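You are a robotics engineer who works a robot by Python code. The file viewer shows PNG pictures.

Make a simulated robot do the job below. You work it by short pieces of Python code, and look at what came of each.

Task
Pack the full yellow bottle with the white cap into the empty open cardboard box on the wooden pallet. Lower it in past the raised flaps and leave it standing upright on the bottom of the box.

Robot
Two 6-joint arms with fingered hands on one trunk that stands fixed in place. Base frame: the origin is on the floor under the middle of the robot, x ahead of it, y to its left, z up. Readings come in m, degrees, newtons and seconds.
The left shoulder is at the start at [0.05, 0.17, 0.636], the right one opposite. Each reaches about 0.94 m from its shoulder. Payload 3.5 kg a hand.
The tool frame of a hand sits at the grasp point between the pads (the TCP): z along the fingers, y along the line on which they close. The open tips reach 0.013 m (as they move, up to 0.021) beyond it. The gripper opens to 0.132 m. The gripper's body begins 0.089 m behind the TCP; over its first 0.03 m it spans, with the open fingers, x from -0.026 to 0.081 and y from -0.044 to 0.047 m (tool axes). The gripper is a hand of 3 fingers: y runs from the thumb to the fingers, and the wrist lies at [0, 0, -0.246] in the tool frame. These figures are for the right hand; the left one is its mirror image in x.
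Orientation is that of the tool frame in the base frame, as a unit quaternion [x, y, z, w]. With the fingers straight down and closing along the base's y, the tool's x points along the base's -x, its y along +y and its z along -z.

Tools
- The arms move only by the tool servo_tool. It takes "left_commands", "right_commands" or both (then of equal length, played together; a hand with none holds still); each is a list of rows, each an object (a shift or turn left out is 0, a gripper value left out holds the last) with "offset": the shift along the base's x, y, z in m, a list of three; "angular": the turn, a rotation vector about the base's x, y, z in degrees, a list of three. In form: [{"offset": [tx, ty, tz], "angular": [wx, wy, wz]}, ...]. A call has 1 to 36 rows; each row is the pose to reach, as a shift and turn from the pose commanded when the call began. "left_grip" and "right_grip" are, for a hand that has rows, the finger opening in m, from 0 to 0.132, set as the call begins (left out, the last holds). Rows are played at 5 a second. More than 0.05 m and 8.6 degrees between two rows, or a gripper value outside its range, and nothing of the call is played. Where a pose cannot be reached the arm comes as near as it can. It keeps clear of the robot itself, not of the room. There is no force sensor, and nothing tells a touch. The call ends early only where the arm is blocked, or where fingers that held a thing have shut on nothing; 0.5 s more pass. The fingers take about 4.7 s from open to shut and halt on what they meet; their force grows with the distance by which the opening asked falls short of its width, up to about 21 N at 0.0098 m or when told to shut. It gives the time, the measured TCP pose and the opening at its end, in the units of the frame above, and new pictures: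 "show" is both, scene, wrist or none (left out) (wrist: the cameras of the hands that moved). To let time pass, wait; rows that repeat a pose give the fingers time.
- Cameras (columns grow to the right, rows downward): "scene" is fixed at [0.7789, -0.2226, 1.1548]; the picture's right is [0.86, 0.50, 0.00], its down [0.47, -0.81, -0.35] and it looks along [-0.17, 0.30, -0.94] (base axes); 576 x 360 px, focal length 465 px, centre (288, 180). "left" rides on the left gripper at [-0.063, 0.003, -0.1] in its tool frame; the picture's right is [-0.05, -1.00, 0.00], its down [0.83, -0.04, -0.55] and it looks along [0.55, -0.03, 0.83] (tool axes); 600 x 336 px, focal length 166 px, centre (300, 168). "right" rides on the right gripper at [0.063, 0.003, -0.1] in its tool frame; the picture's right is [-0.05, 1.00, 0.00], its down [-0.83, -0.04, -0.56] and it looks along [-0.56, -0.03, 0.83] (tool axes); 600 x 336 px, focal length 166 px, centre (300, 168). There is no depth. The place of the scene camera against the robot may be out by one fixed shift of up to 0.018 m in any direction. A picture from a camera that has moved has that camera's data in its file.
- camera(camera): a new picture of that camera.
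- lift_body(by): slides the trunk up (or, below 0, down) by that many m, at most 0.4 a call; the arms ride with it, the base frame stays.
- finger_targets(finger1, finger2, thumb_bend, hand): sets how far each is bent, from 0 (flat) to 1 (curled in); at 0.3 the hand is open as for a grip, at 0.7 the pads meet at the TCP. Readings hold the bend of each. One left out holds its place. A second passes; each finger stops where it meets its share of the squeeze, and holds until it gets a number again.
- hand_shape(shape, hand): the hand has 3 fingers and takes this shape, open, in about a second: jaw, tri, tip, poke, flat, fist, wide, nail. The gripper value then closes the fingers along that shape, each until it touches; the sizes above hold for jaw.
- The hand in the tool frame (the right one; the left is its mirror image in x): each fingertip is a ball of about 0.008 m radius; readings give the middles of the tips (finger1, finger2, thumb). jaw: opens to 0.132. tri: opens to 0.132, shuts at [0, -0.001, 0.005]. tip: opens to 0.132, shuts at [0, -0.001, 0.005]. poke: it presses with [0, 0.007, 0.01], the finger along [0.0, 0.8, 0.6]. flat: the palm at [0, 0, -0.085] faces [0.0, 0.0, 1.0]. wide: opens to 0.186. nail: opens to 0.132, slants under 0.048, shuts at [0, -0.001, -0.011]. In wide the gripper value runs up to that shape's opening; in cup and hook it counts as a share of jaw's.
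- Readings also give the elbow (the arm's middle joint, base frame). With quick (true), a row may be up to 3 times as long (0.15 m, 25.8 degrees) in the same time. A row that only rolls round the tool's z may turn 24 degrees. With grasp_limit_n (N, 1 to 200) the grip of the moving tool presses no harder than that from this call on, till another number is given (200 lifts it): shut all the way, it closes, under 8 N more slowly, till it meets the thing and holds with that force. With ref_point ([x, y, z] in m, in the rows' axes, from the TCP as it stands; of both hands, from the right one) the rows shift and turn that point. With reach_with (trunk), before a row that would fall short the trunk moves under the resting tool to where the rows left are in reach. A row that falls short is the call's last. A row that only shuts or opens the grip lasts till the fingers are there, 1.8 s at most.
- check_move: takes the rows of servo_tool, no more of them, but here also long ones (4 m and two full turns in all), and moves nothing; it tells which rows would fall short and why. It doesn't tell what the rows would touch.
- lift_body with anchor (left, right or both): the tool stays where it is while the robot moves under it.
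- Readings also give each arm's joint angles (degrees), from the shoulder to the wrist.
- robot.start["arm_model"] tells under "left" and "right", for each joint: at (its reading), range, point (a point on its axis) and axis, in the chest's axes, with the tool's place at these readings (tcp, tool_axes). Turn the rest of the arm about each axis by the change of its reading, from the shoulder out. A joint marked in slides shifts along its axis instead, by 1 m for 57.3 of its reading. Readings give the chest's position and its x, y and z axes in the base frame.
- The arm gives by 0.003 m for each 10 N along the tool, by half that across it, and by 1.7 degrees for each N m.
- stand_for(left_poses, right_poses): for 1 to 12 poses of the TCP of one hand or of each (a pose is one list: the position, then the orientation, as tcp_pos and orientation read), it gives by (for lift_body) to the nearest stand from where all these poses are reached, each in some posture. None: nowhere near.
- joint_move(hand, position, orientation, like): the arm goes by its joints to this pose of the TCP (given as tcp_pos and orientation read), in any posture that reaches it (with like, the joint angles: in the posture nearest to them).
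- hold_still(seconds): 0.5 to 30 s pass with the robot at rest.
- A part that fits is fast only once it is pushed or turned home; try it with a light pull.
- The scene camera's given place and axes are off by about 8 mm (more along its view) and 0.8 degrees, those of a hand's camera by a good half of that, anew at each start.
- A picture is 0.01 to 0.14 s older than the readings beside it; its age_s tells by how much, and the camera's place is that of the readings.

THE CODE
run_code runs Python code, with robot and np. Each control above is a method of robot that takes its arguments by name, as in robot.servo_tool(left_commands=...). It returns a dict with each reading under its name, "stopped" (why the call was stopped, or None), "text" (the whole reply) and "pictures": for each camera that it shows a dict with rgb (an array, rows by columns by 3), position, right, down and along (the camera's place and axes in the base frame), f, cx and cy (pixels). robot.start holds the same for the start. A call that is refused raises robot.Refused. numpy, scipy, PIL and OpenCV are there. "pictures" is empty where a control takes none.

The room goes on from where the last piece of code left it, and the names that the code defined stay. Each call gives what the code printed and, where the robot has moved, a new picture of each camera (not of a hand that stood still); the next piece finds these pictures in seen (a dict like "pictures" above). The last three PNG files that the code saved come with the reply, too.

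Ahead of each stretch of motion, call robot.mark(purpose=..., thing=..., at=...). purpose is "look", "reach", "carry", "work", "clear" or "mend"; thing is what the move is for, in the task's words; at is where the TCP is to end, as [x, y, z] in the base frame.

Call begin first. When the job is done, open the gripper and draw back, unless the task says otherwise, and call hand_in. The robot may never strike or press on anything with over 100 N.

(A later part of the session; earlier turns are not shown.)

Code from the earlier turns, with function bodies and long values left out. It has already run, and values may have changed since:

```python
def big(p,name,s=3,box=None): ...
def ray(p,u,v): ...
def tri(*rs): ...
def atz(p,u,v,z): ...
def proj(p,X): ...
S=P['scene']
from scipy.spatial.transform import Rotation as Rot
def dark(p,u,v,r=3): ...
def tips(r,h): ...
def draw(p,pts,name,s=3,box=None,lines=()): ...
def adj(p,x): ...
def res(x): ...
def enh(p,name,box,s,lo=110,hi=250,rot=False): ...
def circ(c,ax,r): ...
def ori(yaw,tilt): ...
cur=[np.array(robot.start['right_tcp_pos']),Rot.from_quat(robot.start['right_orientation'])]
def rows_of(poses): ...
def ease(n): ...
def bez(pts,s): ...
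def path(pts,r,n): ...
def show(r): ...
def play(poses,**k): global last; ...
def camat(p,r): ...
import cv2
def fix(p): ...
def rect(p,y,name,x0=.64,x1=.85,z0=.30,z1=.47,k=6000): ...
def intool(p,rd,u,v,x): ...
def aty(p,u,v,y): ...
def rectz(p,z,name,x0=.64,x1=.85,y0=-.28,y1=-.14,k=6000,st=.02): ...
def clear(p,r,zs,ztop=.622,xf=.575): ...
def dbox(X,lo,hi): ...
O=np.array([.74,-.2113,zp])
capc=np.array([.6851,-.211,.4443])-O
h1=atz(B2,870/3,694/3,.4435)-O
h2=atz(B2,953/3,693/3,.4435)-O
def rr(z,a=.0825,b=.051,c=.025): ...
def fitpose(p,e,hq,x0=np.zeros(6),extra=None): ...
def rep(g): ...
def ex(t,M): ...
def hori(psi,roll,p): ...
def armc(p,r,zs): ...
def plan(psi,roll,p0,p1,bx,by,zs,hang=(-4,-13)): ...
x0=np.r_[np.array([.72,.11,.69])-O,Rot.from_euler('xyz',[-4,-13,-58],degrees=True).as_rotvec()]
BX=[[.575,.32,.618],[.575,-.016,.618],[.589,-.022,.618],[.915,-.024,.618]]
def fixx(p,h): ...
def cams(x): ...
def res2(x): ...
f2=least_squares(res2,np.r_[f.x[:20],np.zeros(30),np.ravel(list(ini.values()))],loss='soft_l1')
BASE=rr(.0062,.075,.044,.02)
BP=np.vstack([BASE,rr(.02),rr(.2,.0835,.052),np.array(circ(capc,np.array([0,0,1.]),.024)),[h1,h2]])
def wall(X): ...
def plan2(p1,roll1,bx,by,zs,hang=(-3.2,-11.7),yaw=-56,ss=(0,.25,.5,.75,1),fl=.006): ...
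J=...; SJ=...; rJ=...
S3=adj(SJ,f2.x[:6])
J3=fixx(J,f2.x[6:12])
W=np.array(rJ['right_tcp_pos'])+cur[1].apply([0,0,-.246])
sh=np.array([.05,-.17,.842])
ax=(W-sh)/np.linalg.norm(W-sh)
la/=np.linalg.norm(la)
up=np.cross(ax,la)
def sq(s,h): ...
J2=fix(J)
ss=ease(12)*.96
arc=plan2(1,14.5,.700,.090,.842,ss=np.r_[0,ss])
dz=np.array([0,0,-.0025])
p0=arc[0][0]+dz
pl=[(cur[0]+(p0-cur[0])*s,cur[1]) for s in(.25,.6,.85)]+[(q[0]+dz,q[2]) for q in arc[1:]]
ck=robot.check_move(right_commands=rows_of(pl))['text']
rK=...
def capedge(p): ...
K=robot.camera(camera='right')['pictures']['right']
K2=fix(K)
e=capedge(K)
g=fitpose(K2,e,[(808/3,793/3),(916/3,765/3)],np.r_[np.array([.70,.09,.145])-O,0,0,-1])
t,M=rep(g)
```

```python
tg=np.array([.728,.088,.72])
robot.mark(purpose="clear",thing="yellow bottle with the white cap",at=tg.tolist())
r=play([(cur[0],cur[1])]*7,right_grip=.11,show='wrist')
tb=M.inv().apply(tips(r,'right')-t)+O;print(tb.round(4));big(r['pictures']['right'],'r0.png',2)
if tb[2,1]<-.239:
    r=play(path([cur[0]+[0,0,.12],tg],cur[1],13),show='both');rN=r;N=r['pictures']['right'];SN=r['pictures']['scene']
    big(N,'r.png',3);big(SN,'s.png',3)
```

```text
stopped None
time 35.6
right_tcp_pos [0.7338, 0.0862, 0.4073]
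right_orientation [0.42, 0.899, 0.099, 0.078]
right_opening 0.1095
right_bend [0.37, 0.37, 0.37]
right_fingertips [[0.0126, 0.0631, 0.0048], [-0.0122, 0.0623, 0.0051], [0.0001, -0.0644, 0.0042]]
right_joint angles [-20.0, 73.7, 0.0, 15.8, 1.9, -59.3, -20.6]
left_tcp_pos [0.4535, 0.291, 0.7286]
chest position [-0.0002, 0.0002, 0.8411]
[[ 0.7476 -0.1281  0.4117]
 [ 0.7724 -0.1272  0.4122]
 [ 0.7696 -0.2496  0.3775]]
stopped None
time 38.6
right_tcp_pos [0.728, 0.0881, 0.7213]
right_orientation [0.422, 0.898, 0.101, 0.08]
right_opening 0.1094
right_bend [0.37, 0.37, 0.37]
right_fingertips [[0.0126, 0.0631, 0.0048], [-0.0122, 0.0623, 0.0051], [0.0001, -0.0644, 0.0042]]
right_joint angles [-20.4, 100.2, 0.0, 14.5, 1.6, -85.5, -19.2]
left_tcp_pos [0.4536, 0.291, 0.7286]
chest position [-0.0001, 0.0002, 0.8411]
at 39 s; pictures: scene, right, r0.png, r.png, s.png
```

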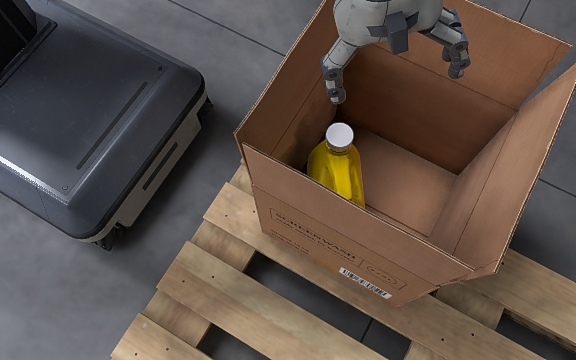

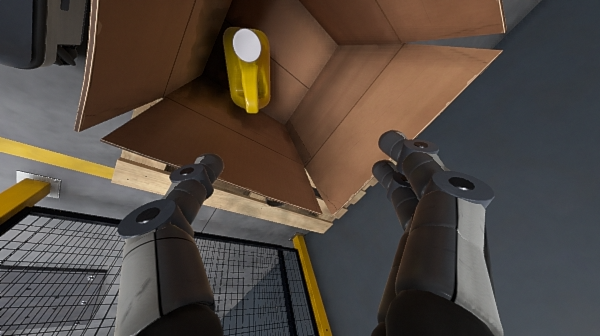

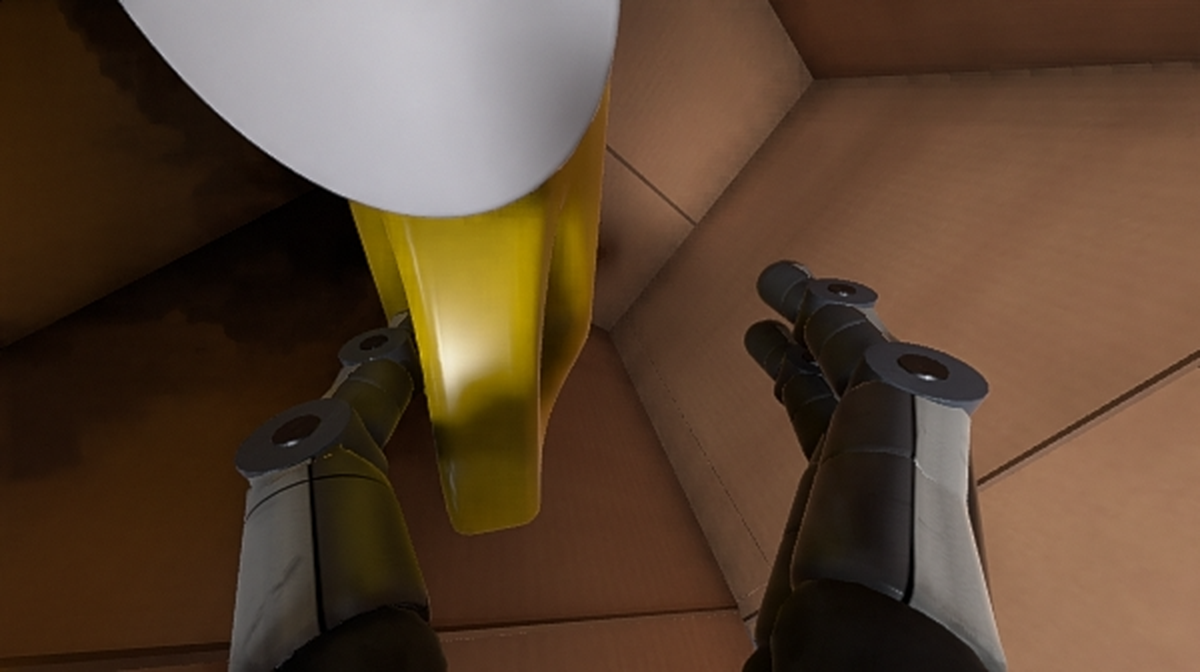

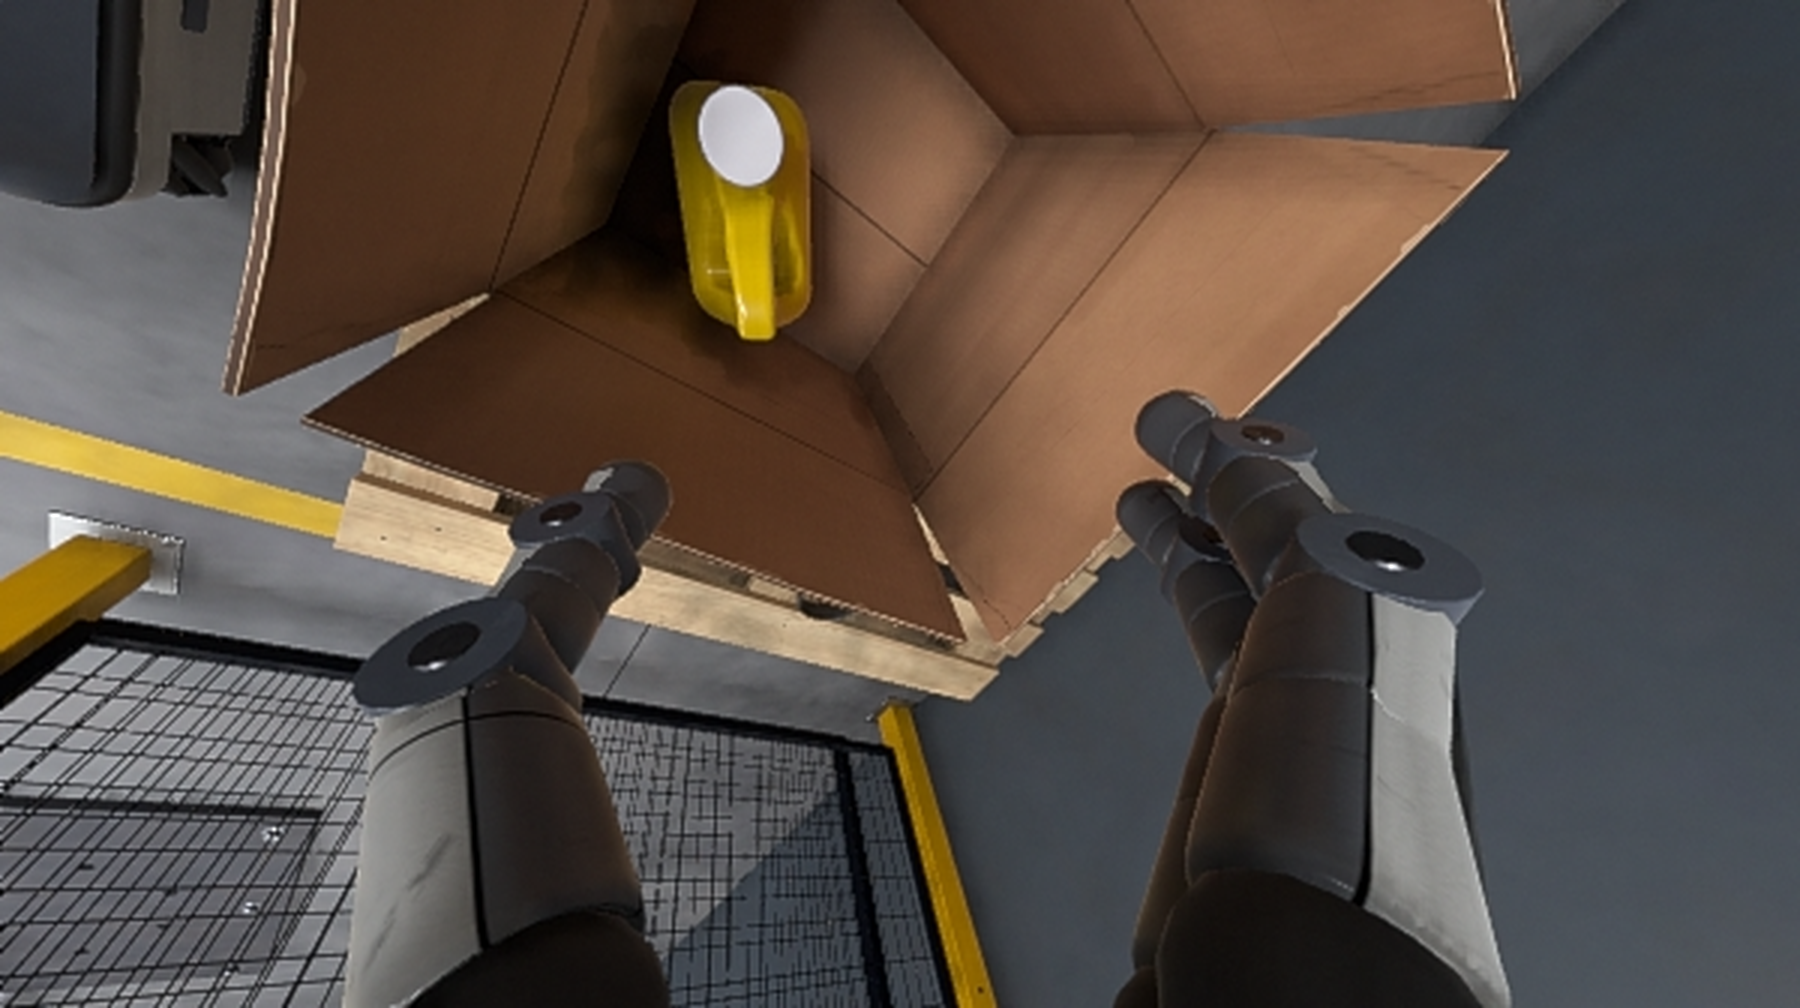

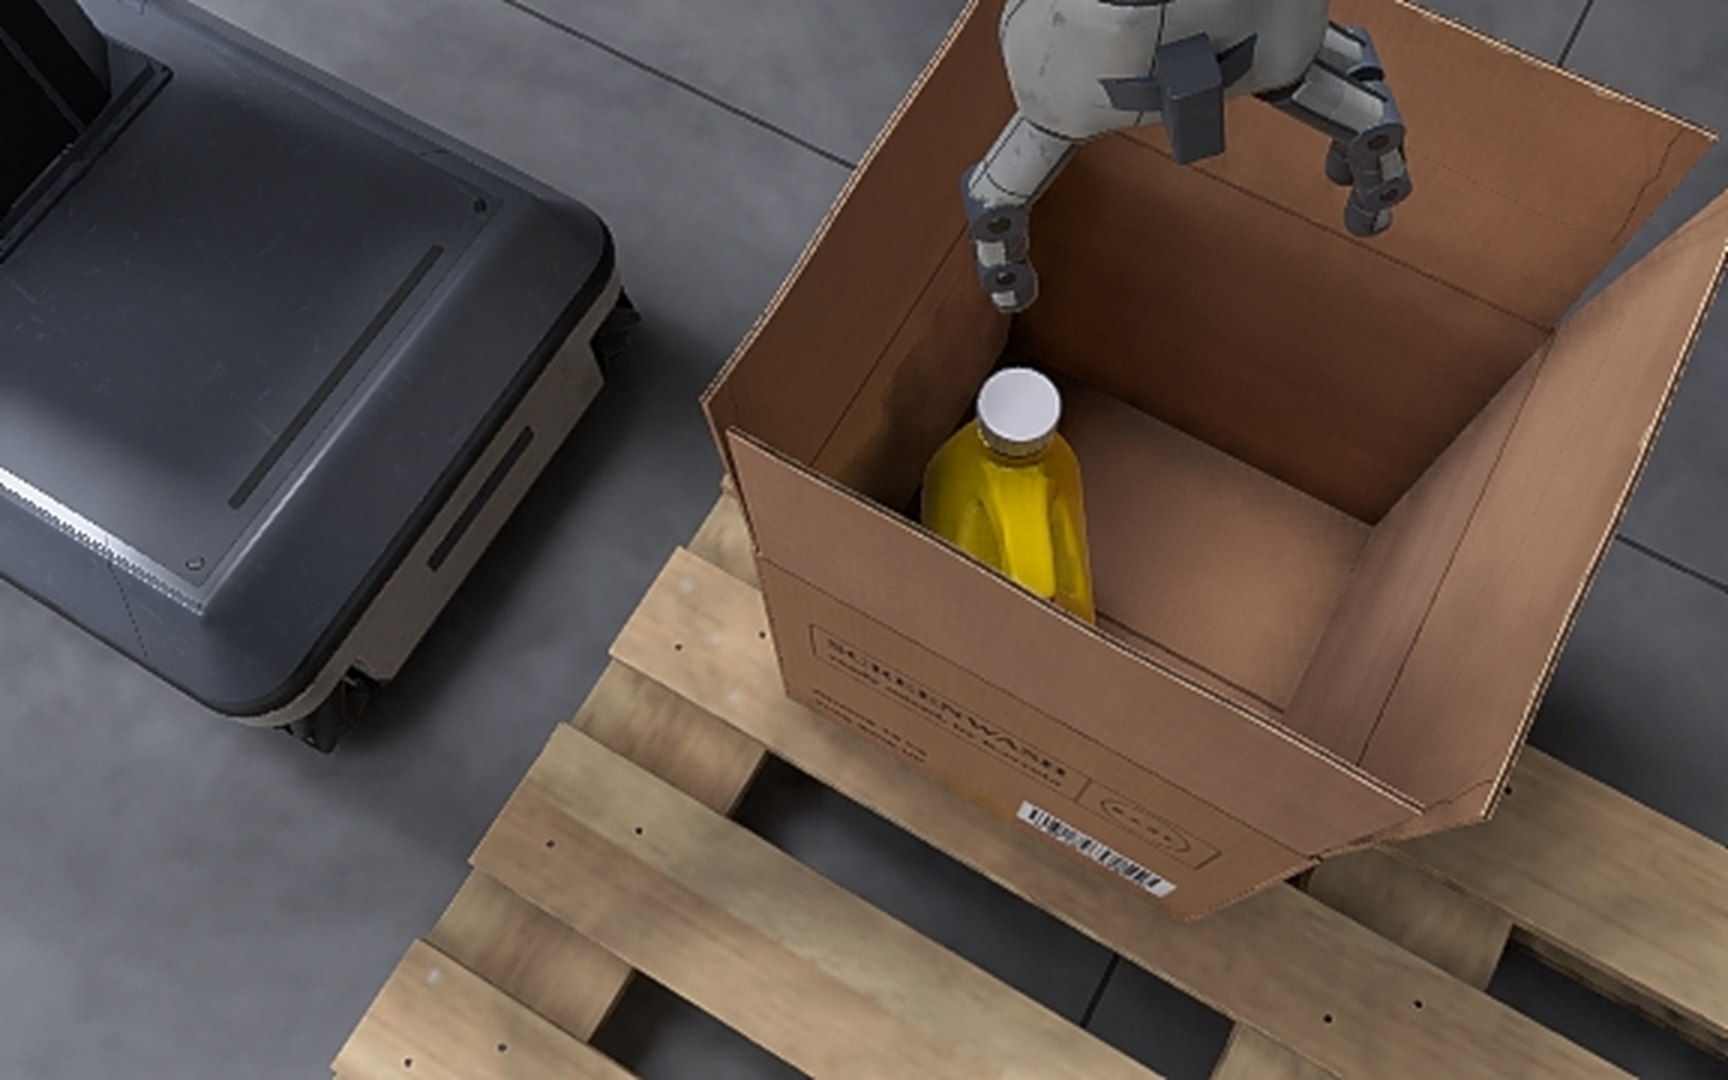

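```python
import time
a=robot.camera(camera='scene')['pictures']['scene'];time.sleep(1)
b=robot.camera(camera='scene')['pictures']['scene'];n=robot.camera(camera='right')['pictures']['right']
def capcen(p,u,v):
    x=np.asarray(p['rgb']).astype(float);m=((x[...,2]>=x[...,0]*.9)&(x[...,2]>x[v,u,2]*.85)).astype('uint8');k,l,st,c=cv2.connectedComponentsWithStats(m);return c[l[v,u]]+.5
print([capcen(p,340,135).round(2) for p in(SN,a,b)],capcen(N,247,45).round(2),capcen(n,247,45).round(2))
S3=adj(b,f2.x[:6]);N3=fixx(n,f2.x[6:12])
c,_=tri(ray(S3,*capcen(b,340,135)),ray(N3,*capcen(n,247,45)));print('cap',c,_)
he=atz(N3,757/3,340/3,c[2]);yaw=np.arctan2(*(he-c)[1::-1]);print('handle end',he,np.linalg.norm(he-c),np.degrees(yaw))
M=Rot.from_euler('z',yaw);t=c-M.apply(capc);print('wall gap',wall(t+M.apply(BP)))
L=[t+M.apply(rr(.2,.0835,.052)),circ(c,np.array([0,0,1.]),.023)]
draw(N3,[],'r1.png',8,(180,0,320,135),L);draw(S3,[],'s1.png',8,(270,100,410,230),L)
g0=np.asarray(S['rgb']).astype('float32').mean(2);g1=np.asarray(b['rgb']).astype('float32').mean(2)
print('box shift px',cv2.phaseCorrelate(g0[215:310,270:500].copy(),g1[215:310,270:500].copy()))
```

```text
[array([339.82, 134.87]), array([339.82, 134.87]), array([339.82, 134.87])] [246.91  45.32] [246.87  45.33]
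cap [0.6673 0.1311 0.4479] [0.0014, 0.0014]
handle end [0.7278 0.0316 0.4479] 0.11644955989611983 -58.69871700708446
wall gap 0.011737635677873157
box shift px ((-0.02600276459591555, 0.17832783166242194), 0.8425927552084128)
at 39 s; pictures: r1.png, s1.png
```

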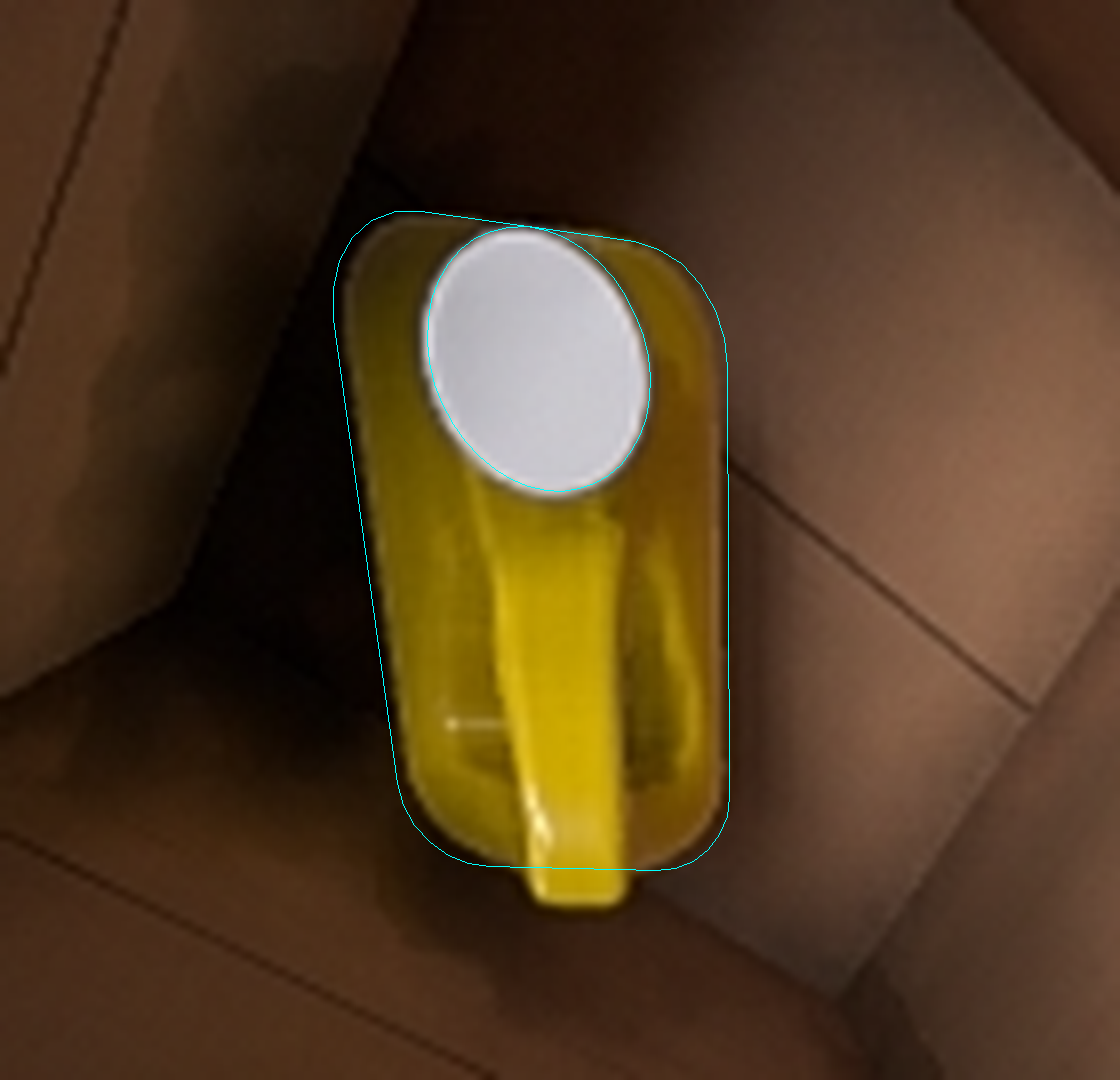

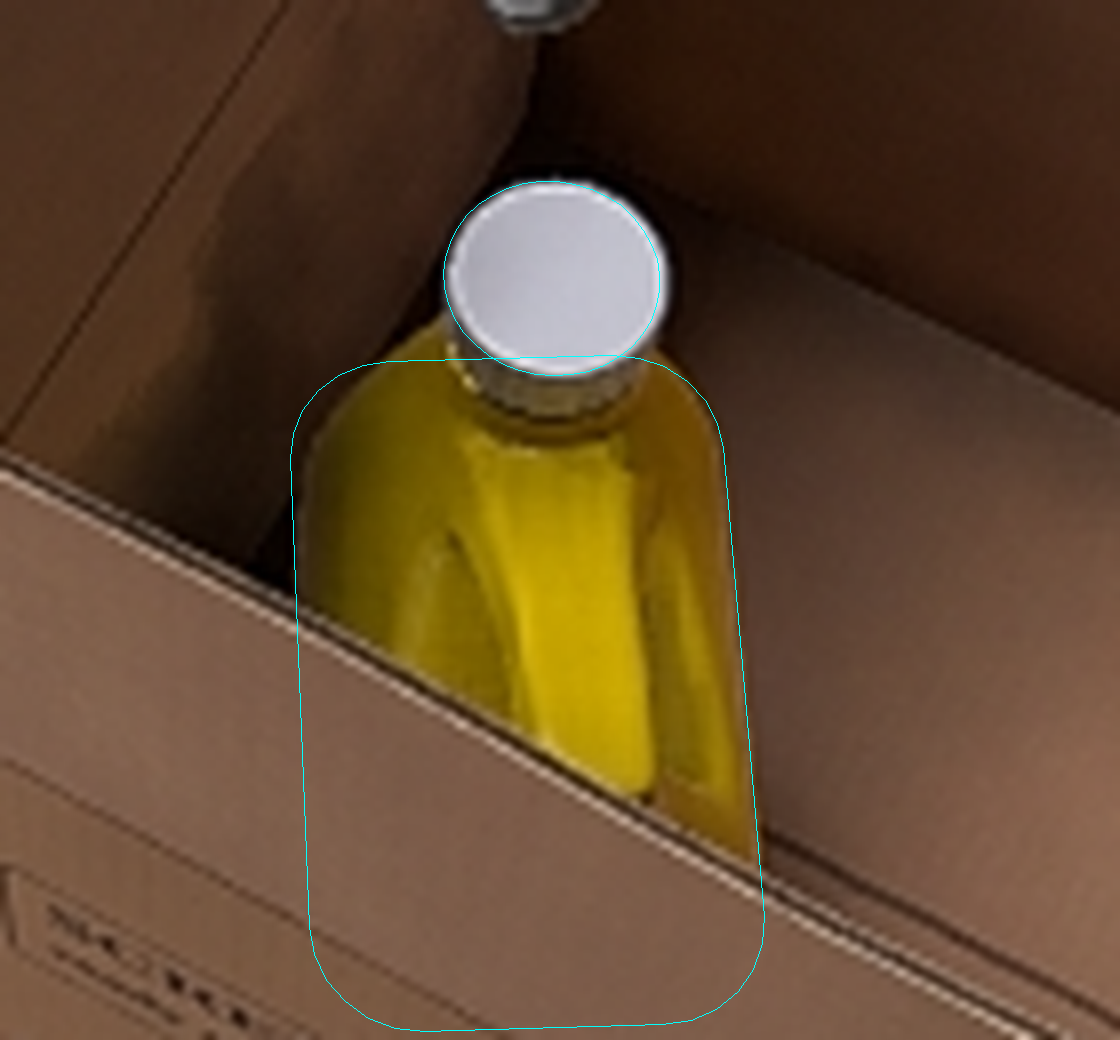

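Request:
hand_in()

```text
Handed in.
```

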